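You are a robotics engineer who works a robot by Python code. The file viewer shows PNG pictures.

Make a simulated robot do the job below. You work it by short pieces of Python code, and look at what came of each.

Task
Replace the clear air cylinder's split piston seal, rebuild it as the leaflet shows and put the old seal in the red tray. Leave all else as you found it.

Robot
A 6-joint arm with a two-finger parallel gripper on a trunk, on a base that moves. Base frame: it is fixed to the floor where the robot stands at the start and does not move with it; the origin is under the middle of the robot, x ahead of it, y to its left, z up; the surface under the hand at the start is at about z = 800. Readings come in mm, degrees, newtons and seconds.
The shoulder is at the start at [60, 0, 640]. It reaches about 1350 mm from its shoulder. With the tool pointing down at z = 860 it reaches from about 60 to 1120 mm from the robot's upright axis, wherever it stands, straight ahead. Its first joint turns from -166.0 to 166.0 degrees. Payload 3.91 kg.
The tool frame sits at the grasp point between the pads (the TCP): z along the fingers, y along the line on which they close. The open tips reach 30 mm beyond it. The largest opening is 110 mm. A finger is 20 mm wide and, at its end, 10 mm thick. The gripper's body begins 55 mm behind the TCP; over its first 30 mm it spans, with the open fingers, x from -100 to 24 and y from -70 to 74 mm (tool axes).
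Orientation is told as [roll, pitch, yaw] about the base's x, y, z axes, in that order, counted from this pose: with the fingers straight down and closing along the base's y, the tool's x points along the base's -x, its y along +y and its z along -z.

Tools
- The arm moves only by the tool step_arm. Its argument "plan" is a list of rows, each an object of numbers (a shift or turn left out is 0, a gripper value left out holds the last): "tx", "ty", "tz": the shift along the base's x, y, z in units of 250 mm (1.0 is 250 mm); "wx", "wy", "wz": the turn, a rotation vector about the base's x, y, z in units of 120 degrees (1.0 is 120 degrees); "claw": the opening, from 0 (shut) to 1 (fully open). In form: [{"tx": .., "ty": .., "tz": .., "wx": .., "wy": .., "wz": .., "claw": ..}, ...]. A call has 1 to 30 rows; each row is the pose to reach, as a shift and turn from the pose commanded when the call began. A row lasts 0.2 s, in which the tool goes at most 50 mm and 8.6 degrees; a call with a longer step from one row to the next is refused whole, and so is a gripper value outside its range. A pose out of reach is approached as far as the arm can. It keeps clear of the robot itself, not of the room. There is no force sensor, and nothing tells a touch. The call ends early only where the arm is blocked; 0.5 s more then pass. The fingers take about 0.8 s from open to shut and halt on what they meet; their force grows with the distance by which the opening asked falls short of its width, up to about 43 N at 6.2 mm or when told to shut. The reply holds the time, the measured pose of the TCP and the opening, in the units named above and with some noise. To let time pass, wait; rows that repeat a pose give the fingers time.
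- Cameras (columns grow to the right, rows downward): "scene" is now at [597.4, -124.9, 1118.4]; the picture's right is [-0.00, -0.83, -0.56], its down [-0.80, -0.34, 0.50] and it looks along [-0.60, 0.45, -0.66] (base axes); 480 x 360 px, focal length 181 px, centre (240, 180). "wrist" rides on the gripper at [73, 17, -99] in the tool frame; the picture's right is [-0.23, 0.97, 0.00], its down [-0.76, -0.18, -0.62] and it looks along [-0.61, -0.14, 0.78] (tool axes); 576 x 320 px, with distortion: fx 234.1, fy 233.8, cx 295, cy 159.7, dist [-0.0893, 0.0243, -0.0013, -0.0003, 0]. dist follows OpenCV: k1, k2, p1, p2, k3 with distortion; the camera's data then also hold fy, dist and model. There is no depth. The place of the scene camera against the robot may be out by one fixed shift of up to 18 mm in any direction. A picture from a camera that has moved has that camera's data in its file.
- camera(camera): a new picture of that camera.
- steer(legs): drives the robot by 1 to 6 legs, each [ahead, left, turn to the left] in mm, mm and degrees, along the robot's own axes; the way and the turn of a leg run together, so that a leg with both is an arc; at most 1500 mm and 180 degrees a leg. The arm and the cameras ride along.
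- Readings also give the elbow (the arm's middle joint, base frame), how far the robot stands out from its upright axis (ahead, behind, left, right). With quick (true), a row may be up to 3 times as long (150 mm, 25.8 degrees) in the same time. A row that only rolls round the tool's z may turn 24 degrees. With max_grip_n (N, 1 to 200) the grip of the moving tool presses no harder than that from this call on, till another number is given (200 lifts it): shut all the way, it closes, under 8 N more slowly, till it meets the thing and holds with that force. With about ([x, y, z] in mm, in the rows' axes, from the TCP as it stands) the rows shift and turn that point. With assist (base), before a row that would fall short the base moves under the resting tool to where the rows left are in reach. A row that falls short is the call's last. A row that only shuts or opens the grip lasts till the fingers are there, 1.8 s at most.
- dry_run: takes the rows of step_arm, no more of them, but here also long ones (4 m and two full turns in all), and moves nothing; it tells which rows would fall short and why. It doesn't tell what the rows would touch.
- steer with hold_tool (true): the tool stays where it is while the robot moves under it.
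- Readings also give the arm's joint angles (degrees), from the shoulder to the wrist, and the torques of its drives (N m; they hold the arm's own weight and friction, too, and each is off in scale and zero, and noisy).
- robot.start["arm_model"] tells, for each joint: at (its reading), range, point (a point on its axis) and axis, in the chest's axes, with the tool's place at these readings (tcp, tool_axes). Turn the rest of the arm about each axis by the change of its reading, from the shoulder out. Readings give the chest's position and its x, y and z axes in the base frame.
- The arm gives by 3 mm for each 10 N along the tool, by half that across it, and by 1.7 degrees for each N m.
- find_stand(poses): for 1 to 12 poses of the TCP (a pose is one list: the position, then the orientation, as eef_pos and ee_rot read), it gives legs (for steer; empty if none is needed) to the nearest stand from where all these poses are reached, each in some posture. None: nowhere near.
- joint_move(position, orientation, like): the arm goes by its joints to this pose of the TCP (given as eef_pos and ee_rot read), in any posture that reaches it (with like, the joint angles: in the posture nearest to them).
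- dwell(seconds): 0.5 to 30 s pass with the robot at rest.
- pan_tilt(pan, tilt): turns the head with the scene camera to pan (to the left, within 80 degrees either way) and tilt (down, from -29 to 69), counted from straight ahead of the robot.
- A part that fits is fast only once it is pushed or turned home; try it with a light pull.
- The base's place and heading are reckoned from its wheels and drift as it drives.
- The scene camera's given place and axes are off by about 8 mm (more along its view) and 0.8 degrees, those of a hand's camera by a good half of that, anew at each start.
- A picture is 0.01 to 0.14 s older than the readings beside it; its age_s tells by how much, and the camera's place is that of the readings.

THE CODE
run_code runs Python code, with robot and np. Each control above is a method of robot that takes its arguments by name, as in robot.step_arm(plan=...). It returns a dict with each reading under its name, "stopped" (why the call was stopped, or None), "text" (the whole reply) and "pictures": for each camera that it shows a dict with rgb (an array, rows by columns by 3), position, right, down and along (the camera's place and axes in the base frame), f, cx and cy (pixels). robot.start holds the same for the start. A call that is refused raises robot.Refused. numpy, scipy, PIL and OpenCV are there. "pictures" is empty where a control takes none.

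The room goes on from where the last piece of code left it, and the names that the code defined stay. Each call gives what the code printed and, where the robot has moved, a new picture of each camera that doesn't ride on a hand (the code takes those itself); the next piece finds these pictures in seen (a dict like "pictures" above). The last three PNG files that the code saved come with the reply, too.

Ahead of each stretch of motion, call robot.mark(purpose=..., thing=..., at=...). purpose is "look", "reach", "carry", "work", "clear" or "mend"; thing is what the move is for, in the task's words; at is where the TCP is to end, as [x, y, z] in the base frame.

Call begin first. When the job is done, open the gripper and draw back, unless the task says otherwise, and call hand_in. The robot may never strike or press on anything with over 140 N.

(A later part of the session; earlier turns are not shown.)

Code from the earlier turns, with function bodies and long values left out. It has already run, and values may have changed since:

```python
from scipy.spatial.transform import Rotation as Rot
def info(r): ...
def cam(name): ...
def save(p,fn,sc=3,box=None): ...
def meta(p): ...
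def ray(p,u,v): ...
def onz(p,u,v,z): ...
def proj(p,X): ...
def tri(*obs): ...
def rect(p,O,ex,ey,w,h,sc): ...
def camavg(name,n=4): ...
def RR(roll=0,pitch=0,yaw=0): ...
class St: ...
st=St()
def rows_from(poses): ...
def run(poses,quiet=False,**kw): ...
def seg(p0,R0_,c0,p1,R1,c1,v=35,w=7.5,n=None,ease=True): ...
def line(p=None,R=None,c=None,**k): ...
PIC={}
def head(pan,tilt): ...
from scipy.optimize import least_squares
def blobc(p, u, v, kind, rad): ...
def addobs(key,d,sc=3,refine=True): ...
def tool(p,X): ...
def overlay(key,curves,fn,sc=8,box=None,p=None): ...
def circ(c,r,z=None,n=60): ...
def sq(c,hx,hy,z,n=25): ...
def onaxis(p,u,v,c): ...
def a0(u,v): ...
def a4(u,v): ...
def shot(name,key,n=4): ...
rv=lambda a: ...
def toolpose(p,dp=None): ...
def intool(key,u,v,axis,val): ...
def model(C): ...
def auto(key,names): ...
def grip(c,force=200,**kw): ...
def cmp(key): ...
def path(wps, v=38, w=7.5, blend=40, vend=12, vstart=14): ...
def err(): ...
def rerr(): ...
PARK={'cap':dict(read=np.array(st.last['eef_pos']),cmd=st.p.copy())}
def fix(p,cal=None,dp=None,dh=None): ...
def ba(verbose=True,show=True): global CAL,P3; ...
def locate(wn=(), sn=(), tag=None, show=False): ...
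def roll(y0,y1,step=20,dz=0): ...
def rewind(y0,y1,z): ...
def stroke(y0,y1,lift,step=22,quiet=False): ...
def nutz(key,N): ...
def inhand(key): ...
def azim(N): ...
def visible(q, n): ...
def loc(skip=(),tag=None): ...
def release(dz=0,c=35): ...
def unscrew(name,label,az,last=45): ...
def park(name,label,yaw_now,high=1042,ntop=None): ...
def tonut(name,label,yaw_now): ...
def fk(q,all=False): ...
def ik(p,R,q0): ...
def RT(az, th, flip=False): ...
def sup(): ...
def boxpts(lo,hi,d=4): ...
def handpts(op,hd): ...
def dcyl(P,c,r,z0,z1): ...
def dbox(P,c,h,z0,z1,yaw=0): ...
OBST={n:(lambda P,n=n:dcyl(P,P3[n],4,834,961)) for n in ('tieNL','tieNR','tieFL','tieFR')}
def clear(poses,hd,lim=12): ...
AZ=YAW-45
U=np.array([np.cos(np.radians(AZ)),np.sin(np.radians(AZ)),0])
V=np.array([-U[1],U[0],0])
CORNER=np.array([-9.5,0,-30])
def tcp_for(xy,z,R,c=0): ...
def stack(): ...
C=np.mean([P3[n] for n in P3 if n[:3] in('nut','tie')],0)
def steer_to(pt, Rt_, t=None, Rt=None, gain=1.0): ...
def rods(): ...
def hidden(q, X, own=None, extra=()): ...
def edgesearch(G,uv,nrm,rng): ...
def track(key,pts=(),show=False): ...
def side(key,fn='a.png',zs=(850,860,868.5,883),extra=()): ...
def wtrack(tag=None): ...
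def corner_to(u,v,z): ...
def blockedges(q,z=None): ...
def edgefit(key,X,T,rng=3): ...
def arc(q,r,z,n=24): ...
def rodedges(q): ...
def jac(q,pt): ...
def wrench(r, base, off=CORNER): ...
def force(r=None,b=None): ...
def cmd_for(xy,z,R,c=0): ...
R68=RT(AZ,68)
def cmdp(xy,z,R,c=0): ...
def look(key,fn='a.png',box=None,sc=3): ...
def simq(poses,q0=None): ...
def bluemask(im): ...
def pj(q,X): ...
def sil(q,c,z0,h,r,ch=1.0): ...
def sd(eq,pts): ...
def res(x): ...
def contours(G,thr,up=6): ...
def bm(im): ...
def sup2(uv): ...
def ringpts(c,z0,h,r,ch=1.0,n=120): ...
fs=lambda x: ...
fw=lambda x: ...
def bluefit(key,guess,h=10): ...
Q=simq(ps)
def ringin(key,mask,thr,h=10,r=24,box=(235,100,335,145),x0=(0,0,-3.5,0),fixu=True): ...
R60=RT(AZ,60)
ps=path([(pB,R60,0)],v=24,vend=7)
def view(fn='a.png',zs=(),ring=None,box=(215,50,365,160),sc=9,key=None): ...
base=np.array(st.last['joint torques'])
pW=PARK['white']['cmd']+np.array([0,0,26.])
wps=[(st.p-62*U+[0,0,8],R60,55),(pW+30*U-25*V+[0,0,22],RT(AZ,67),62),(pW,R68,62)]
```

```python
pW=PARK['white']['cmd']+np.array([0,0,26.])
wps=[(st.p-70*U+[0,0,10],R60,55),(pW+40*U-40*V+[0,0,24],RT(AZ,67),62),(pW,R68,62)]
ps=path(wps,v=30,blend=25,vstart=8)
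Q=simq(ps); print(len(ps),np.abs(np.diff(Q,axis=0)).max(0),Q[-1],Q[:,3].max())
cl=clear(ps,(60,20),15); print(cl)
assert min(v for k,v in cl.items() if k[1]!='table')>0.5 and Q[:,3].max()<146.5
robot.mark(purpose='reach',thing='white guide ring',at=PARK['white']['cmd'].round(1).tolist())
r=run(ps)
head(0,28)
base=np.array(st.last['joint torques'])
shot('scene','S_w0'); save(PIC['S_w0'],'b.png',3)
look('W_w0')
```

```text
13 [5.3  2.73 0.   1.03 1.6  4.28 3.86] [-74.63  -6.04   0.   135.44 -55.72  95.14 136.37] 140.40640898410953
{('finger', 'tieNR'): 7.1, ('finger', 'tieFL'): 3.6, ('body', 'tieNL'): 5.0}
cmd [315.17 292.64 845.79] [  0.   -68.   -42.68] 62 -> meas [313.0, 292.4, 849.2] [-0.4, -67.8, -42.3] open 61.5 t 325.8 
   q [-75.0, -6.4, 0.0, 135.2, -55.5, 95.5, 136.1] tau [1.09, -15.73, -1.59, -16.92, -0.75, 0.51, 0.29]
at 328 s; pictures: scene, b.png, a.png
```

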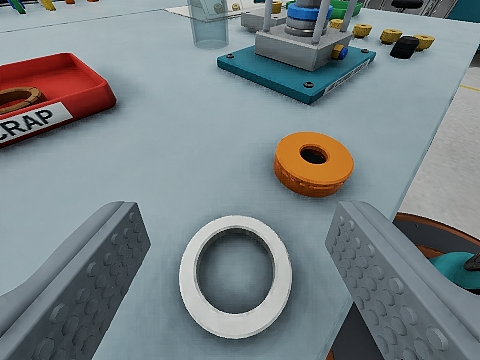

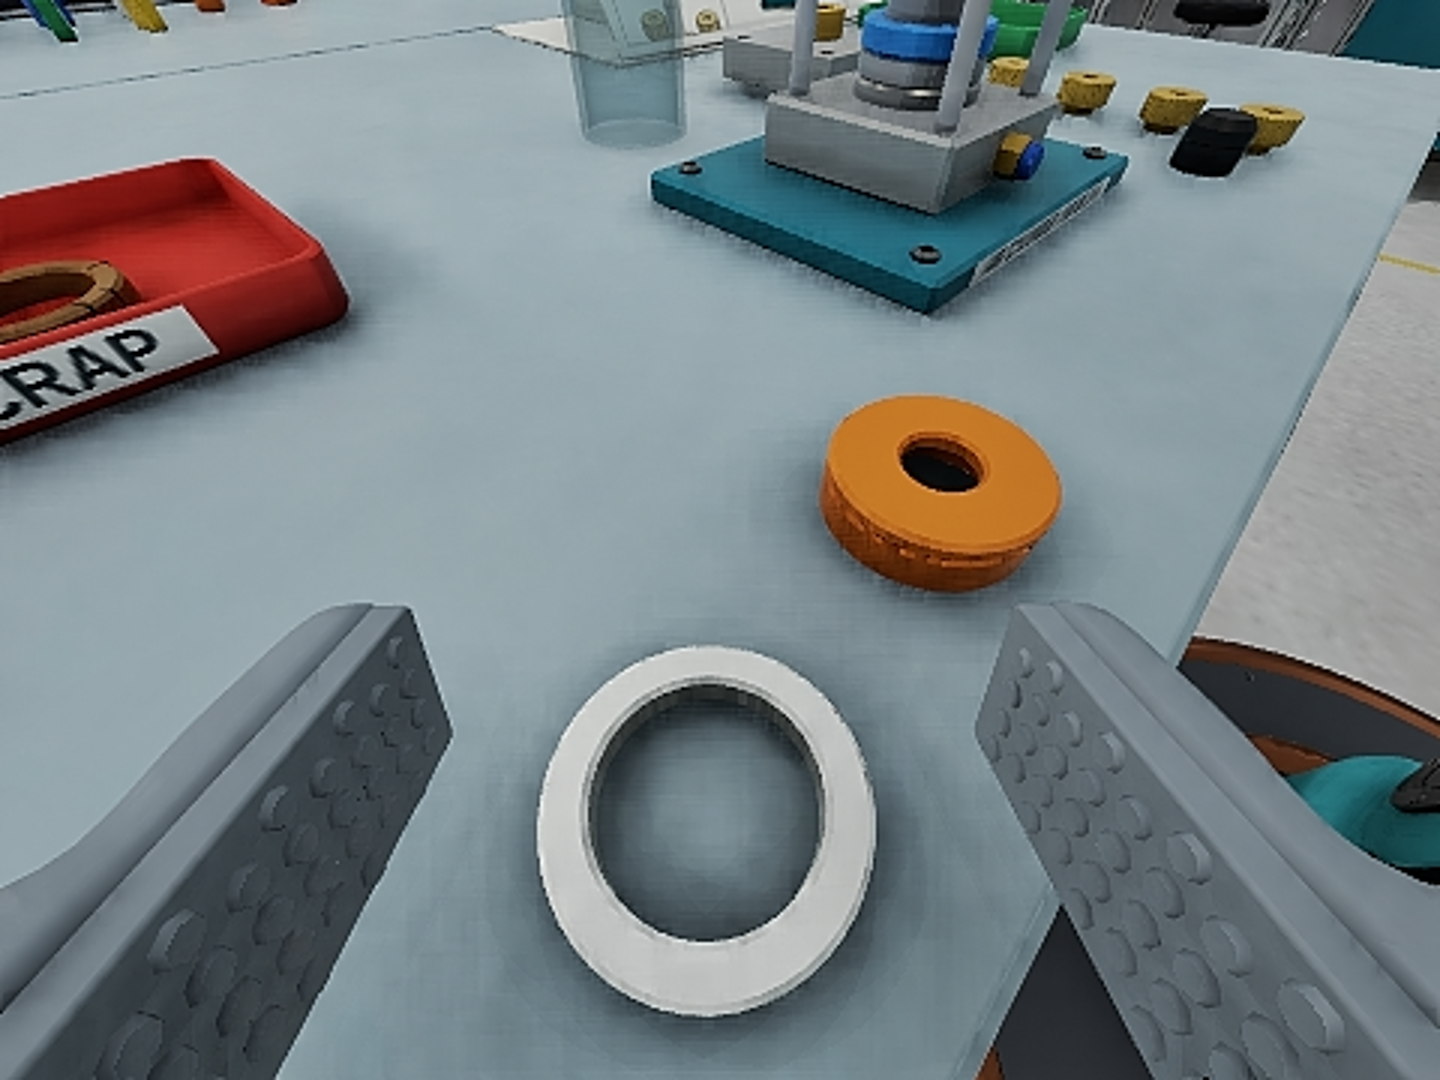

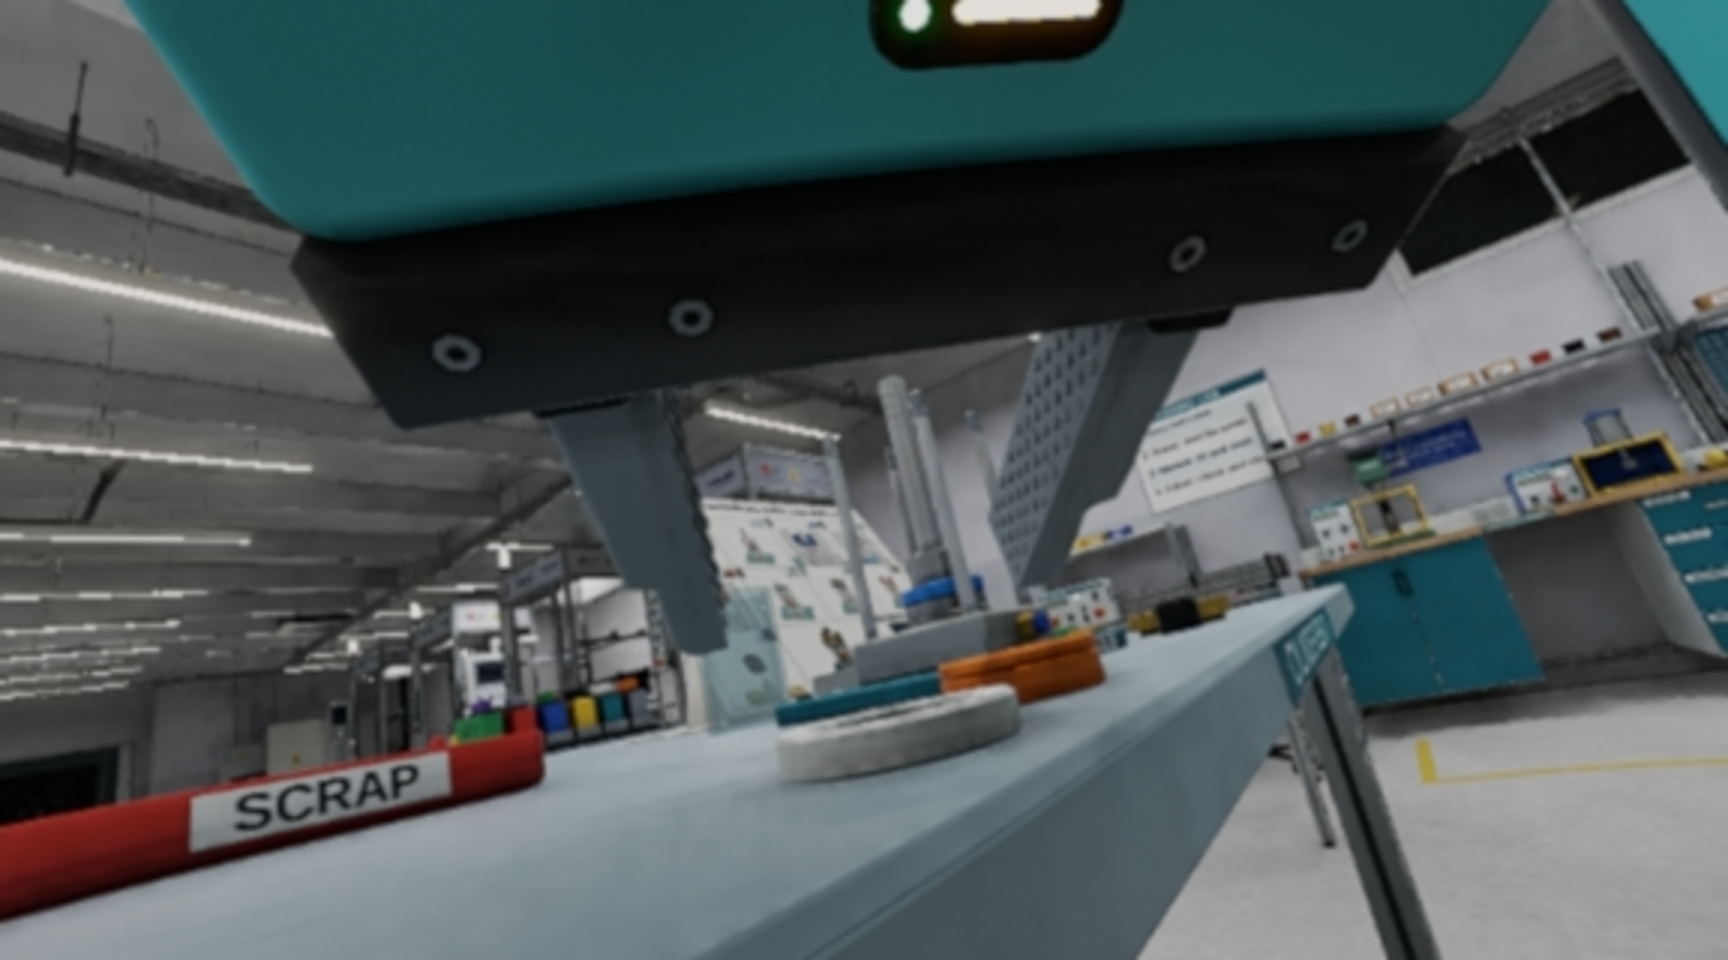

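```python
def fixS(key,d=1.3):
    S=dict(fix(PIC[key])); Rq=Rot.from_rotvec(np.radians(d)*np.array(S['right']))
    for k in('down','along'): S[k]=Rq.apply(S[k])
    return S
S=fixS('S_w0'); tp=toolpose(PIC['S_w0'])
for s in(1,-1): print(proj(S,tp[0]+tp[1].apply(CORNER+[0,s*30.9,0])), proj(S,tp[0]+tp[1].apply([9.5,s*30.9,-30])))
def sfit(key,mask,thr,h,r=24,box=(170,170,310,360),z0=800,ch=1.0):
    S=fixS(key); B=mask(S['rgb']); M=np.zeros_like(B); M[box[1]:box[3],box[0]:box[2]]=1
    c=contours(np.where(M>0,B,B.min()),thr)
    tp=toolpose(PIC[key]); cor=tp[0]+tp[1].apply(CORNER)
    hs=sup2(c[0]); o=least_squares(lambda x:sup2(proj(S,ringpts(x[:2],x[2],h,r,ch)))-hs,np.r_[cor[:2],z0],loss='soft_l1',f_scale=0.5)
    d=o.x-cor; u=tp[1].apply([0,0,-1.]); u[2]=0; u/=np.linalg.norm(u); v=np.cross([0,0,1],u)
    print('ring',o.x,'res',np.abs(o.fun).mean().round(2),'rel corner u,v,z',np.round([d@u,d@v,d[2]],2)); return d
wm=lambda im: im.astype(float)[...,0]
print(wm(S['rgb'])[275,172:200:2])
dW=sfit('S_w0',wm,170,8.2)
```

```text
[[150.39 244.87]] [[136.22 200.38]]
[[323.81 244.08]] [[337.45 200.01]]
[107.  97.  91.  77. 201. 201. 200. 199. 200. 200. 205. 151.  87.  62.]
ring [330.58 277.15 802.05] res 0.41 rel corner u,v,z [ -1.25   1.2  -26.69]
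at 328 s; pictures: none, as the robot has not moved
```

```python
r=run(line(p=st.p-0.8*U+1.2*V+[0,0,-24.6],c=57,v=14))
force(b=base)
shot('scene','S_w1'); save(PIC['S_w1'],'b.png',3)
dW=sfit('S_w1',wm,165,8.2,box=(160,170,315,360))
look('W_w1',box=(215,50,365,160),sc=9)
```

```text
cmd [315.39 294.07 821.19] [  0.   -68.   -42.68] 57.0 -> meas [313.7, 293.8, 821.7] [-0.1, -68.2, -42.4] open 56.8 t 328.5 
   q [-75.1, -4.3, 0.0, 136.8, -55.5, 93.8, 139.2] tau [-0.05, -17.45, -1.35, -16.63, -0.68, 0.74, 0.06]
   F u,v,z [ 1.73 -3.17  2.69] M [0.26 0.59 0.7 ]
ring [331.19 277.3  798.81] res 0.43 rel corner u,v,z [-0.29 -0.34 -2.93]
at 329 s; pictures: scene, b.png, a.png
```

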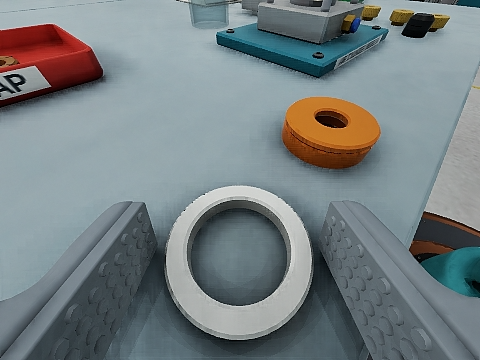

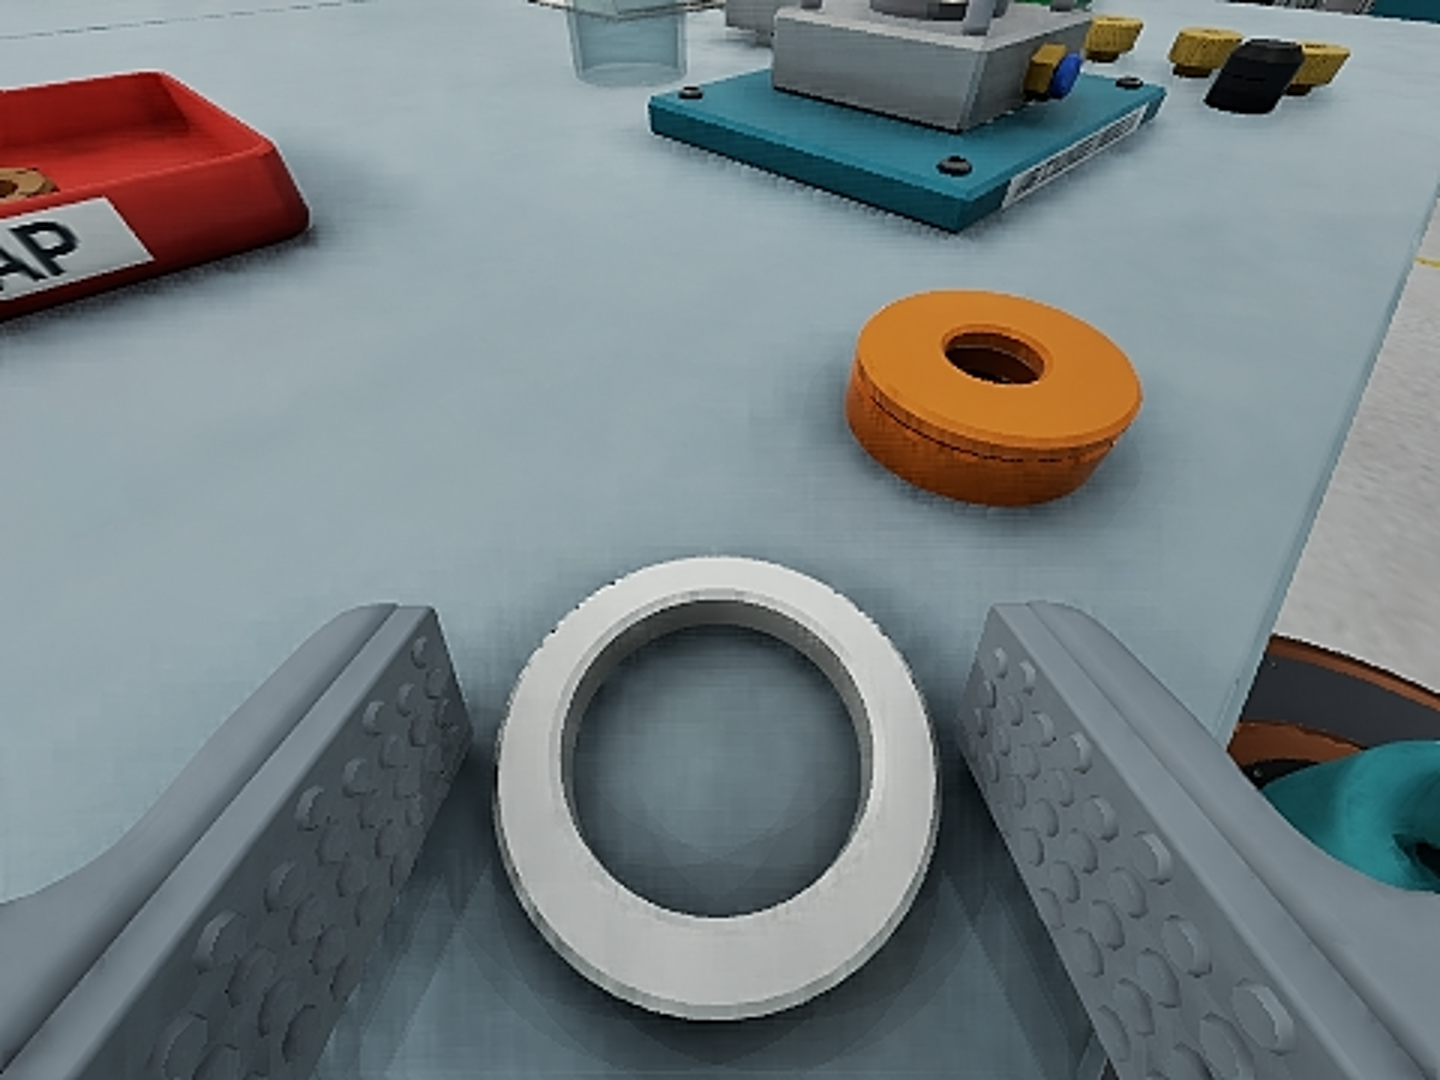

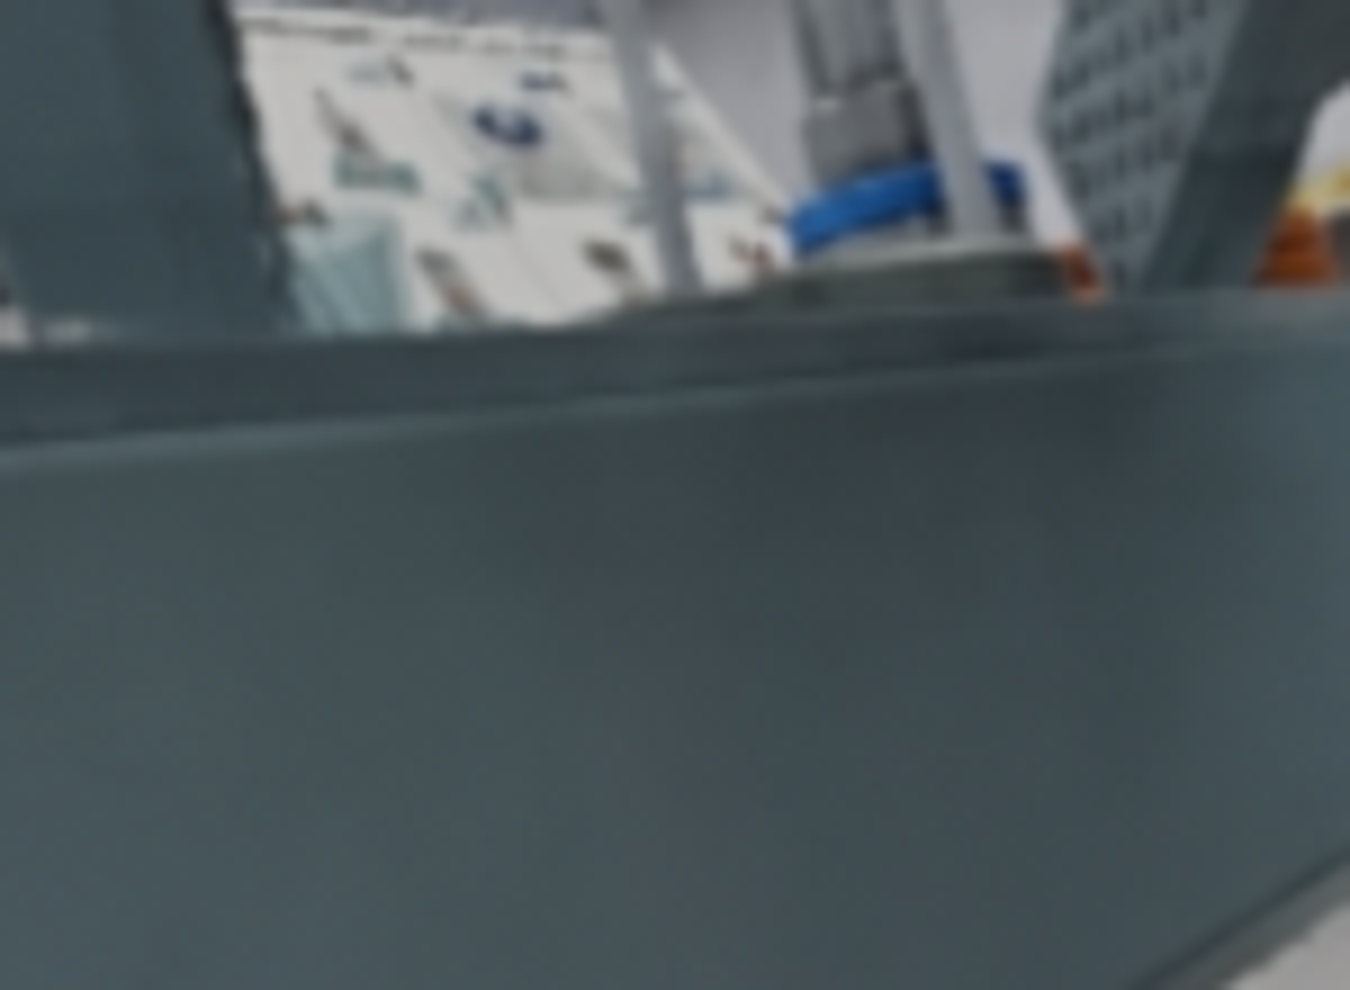

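```python
grip(0); HELD=True
shot('scene','S_w2')
om=lambda im: (im.astype(float)[...,0]-im.astype(float)[...,2])/(im.astype(float).sum(-1)+30)
sfit('S_w2',wm,165,8.2,box=(160,170,315,360))
S=fixS('S_w2'); B=om(S['rgb']); M=np.zeros_like(B); M[80:185,270:400]=1
c=contours(np.where(M>0,B,-1),0.2); hs=sup2(c[0])
o=least_squares(lambda x:sup2(proj(S,ringpts(x[:2],799.3,x[2],23.5,1.)))-hs,[344,197,14.7]); print('orange',o.x,np.abs(o.fun).mean())
ORX=o.x[:2].copy(); print('reading-cmd',np.array(st.last['eef_pos'])-st.p)
assert 46.5<st.last['opening']<49
head(60,20)
pA=cmd_for(C,1008,R68)
wps=[(st.p+[0,0,55],R68,0),(pA-95*U+25*V+[0,0,20],R68,0),(pA+[0,0,6],R68,0),(pA,R68,0)]
ps=path(wps,v=38,blend=[30,50,5])
Q=simq(ps); print(len(ps),np.abs(np.diff(Q,axis=0)).max(0),Q[-1],Q[:,3].max())
print(clear([(p,R,48) for p,R,c in ps],(60,20),25))
print(np.round([[ (p+R.apply(CORNER)-C)@U,(p+R.apply(CORNER)-C)@V,(p+R.apply(CORNER))[2]] for p,R,c in ps],0))
```

```text
cmd [315.39 294.07 821.19] [  0.   -68.   -42.68] 0 -> meas [312.3, 293.5, 820.7] [-0.4, -68.1, -42.2] open 47.9 t 329.6 
   q [-75.1, -4.3, 0.0, 136.8, -55.4, 93.9, 139.0] tau [0.4, -16.34, -1.54, -16.66, -0.62, 0.67, 0.01]
ring [329.96 277.17 798.36] res 1.48 rel corner u,v,z [-0.24 -0.03 -2.33]
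orange [343.16 199.12  15.27] 0.23117609340616643
reading-cmd [-3.09 -0.57 -0.49]
15 [4.56 3.06 0.   1.19 1.85 3.9  4.48] [-36.88 -27.31   0.   131.12 -70.33  75.37  99.16] 136.0801430657732
{('finger', 'table'): 12.4, ('finger', 'white'): 3.9, ('finger', 'rod'): 19.5}
[[-254.   84.  813.]
 [-254.   84.  832.]
 [-248.   82.  857.]
 [-229.   75.  883.]
 [-205.   66.  908.]
 [-181.   58.  933.]
 [-157.   50.  959.]
 [-133.   41.  984.]
 [-108.   33. 1006.]
 [ -80.   24. 1018.]
 [ -54.   17. 1020.]
 [ -31.   11. 1017.]
 [ -13.    6. 1014.]
 [   0.    2. 1012.]
 [   2.    2. 1006.]]
at 331 s; pictures: scene
```

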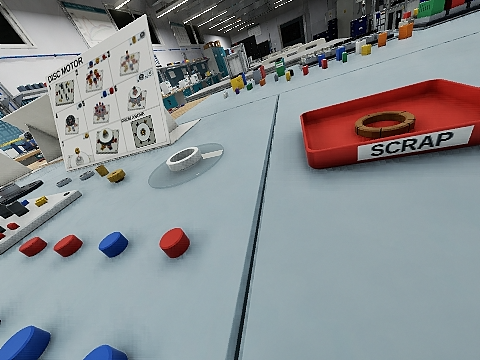

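```python
robot.mark(purpose='carry',thing='white guide ring',at=cmd_for(C,862,R68).round(1).tolist())
r=run(ps)
wtrack('w3')
t,Rt=st.t,st.tR; cor=t+Rt.apply(CORNER)
ring=[circ(cor,24,cor[2]-2.3+1),circ(cor,24,cor[2]+5.9-1),circ(C,8,992)]
view(ring=ring)
```

```text
cmd [ 448.41   59.47 1025.75] [  0.   -68.   -42.68] 0 -> meas [445.7, 61.8, 1028.0] [-0.5, -68.0, -42.2] open 47.9 t 335.4 
   q [-37.9, -27.4, 0.0, 130.9, -70.4, 76.4, 99.1] tau [-0.11, 2.5, -1.83, -21.34, -0.99, 0.07, 0.23]
true [ 445.17   61.56 1028.  ] [ -0.53 -68.   -42.17] dp [-0.53 -0.24 -0.  ] n 12 med 0.4 | corner u,v,z [  -1.39    1.08 1007.95]
at 335 s; pictures: scene, a.png
```

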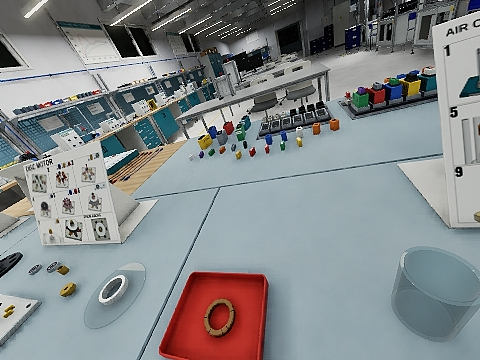

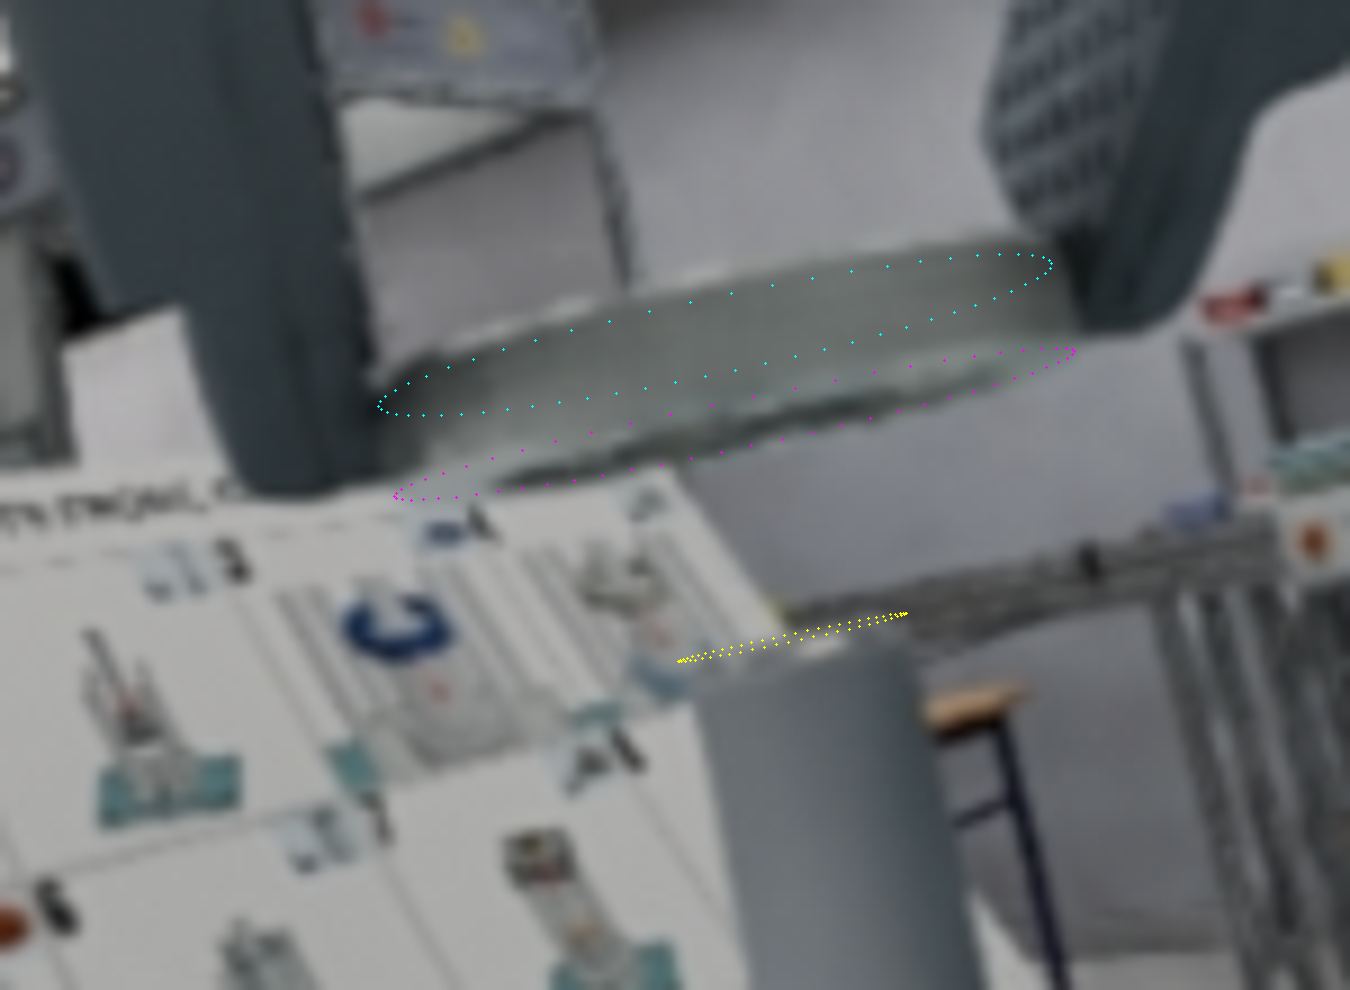

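```python
pB=cmd_for(C+0.4*U,883.5,R68)
ps=path([(pB,R68,0)],v=24,vend=7)
r=run(ps)
base=np.array(st.last['joint torques'])
wtrack('w4'); view(zs=(859.6,))
```

```text
cmd [448.71  59.2  901.25] [  0.   -68.   -42.68] 0 -> meas [447.3, 57.5, 902.3] [-0.5, -68.0, -42.2] open 47.9 t 337.3 
   q [-37.3, -23.4, 0.0, 142.2, -74.8, 71.3, 114.1] tau [0.46, 0.04, -1.39, -20.49, -0.89, 0.35, 0.07]
true [445.67  58.42 902.96] [ -0.41 -68.05 -42.3 ] dp [-1.63  0.92  0.66] n 102 med 0.26 | corner u,v,z [  1.12  -0.87 882.94]
at 337 s; pictures: scene, a.png
```

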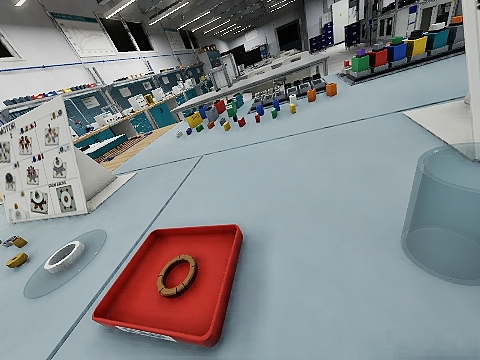

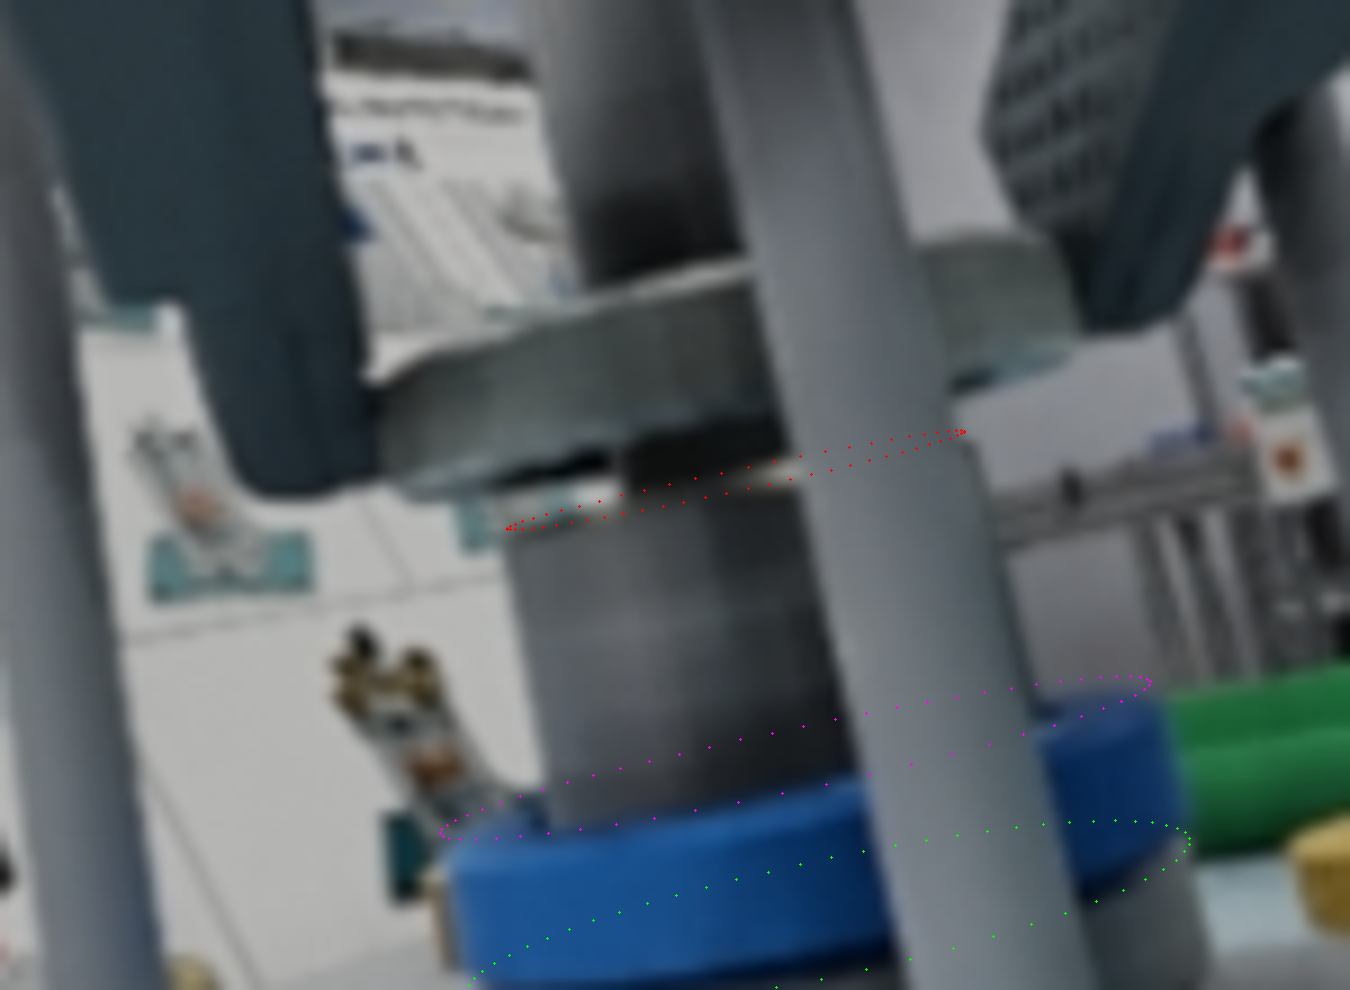

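```python
p1=st.p-0.9*U+0.9*V+[0,0,-1]
p2=p1+[0,0,-20.2]
ps=[(p1,R68,0)]+seg(p1,R68,0,p2,R68,0,v=5)
r=run(ps)
force(b=base)
wtrack('w5'); view(zs=(859.6,867.8))
```

```text
cmd [448.65  60.47 880.05] [  0.   -68.   -42.68] 0.0 -> meas [445.0, 60.5, 881.5] [-0.4, -68.1, -42.2] open 47.9 t 338.9 
   q [-37.6, -22.1, 0.0, 143.7, -75.7, 70.8, 117.2] tau [-0.82, -0.38, -1.72, -16.65, -0.31, -0.01, 0.24]
   F u,v,z [-4.82 -3.91 -4.5 ] M [ 0.51 -0.67  0.76]
true [445.32  60.67 882.86] [ -0.28 -68.17 -42.33] dp [0.32 0.17 1.36] n 86 med 0.2 | corner u,v,z [ -0.62   0.6  862.89]
at 339 s; pictures: scene, a.png
```

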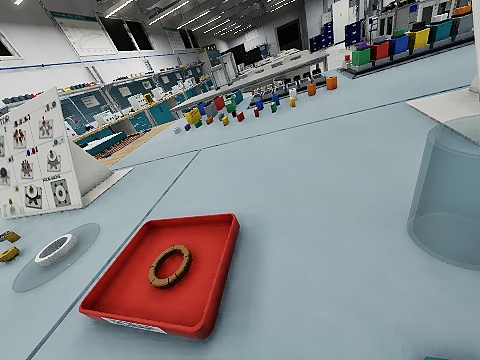

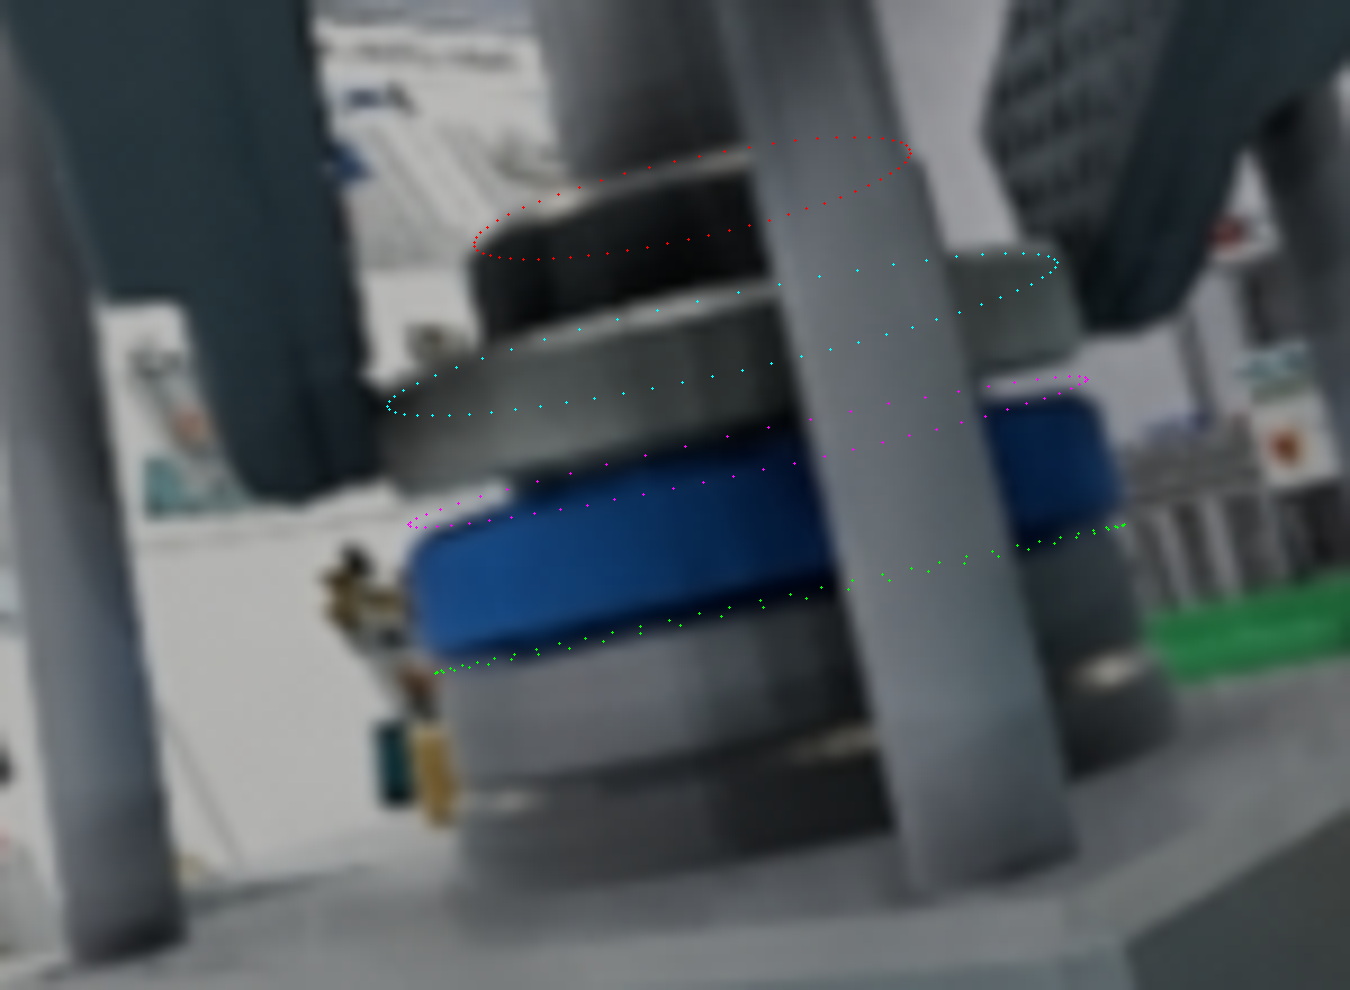

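```python
robot.mark(purpose='clear',thing='white guide ring',at=(st.p-70*U+[0,0,14]).round(1).tolist())
release(0,54); HELD=False
wtrack('w6'); view(zs=(859.6,867.8))
OFFQ=np.array([2.0,0.4,0.0])
pO=tcp_for(np.r_[ORX,0],803.0,R68)+OFFQ+0.3*U
print(pO)
wps=[(st.p-72*U+[0,0,14],R68,55),(pO+20*U-8*V+[0,0,52],R68,60),(pO+[0,0,27],R68,62)]
ps=path(wps,v=28,blend=22,vstart=8)
Q=simq(ps); print(len(ps),np.abs(np.diff(Q,axis=0)).max(0),Q[-1],Q[:,3].max())
OBST.pop('white')
cl=clear(ps,(60,20),15); print(cl)
```

```text
true [444.87  61.35 881.06] [ -0.33 -68.18 -42.39] dp [-1.03  0.15 -0.84] n 75 med 0.22 | corner u,v,z [ -1.41   0.74 861.09]
[327.55 215.76 823.05]
11 [4.65 1.62 0.   0.56 2.17 3.9  2.37] [-69.56 -13.49   0.   141.48 -59.11  92.58 133.04] 143.74011354579653
{('finger', 'tieNR'): 8.0, ('finger', 'tieFL'): 2.7, ('body', 'tieNL'): 8.4, ('cam', 'orange'): 12.8}
at 340 s; pictures: scene, a.png
```

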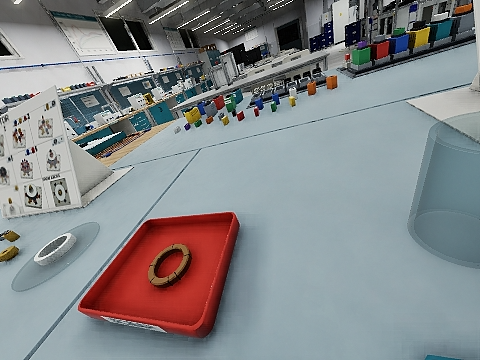

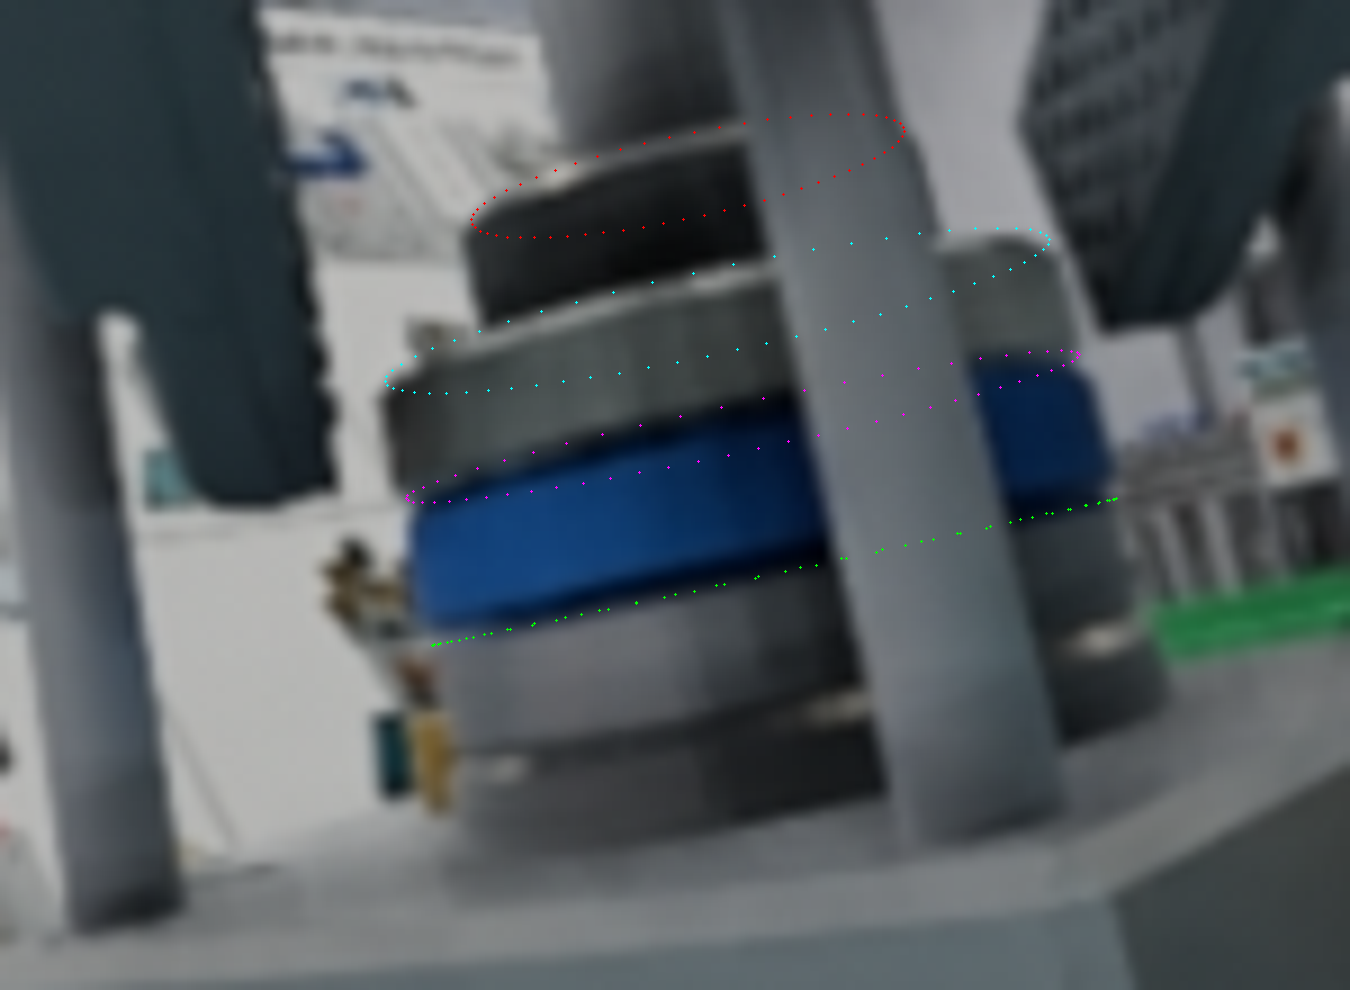

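```python
print(clear([(pO,R68,57)],(0,28),25))
wps=[(st.p-72*U+[0,0,24],R68,55),(pO+12*U-5*V+[0,0,60],R68,60),(pO+[0,0,27],R68,62)]
ps=path(wps,v=28,blend=22,vstart=8)
cl=clear(ps,(60,20),22); print(cl)
robot.mark(purpose='reach',thing='orange piston cap',at=pO.round(1).tolist())
r=run(ps)
head(0,28)
base=np.array(st.last['joint torques'])
shot('scene','S_o0'); save(PIC['S_o0'],'b.png',3)
dO=sfit('S_o0',om,0.2,15,r=23.5,box=(160,170,315,360))
look('W_o0')
```

```text
{('finger', 'table'): 2.5, ('finger', 'orange'): 1.8, ('body', 'table'): 21.4, ('cam', 'table'): 16.2}
{('finger', 'tieNL'): 20.4, ('finger', 'tieNR'): 8.0, ('finger', 'tieFL'): 2.7, ('finger', 'rod'): 16.3, ('body', 'tieNL'): 9.2, ('cam', 'orange'): 14.0, ('finger', 'orange'): 15.2, ('cam', 'table'): 19.2}
cmd [327.55 215.76 850.05] [  0.   -68.   -42.68] 62 -> meas [325.4, 217.0, 851.2] [0.6, -68.0, -43.2] open 62.0 t 342.3 
   q [-70.2, -13.6, 0.0, 141.3, -59.0, 93.1, 133.4] tau [0.36, -8.33, -1.17, -18.25, -0.64, 0.61, 0.18]
ring [343.55 198.54 800.09] res 0.23 rel corner u,v,z [  1.8   -1.53 -30.37]
at 344 s; pictures: scene, b.png, a.png
```

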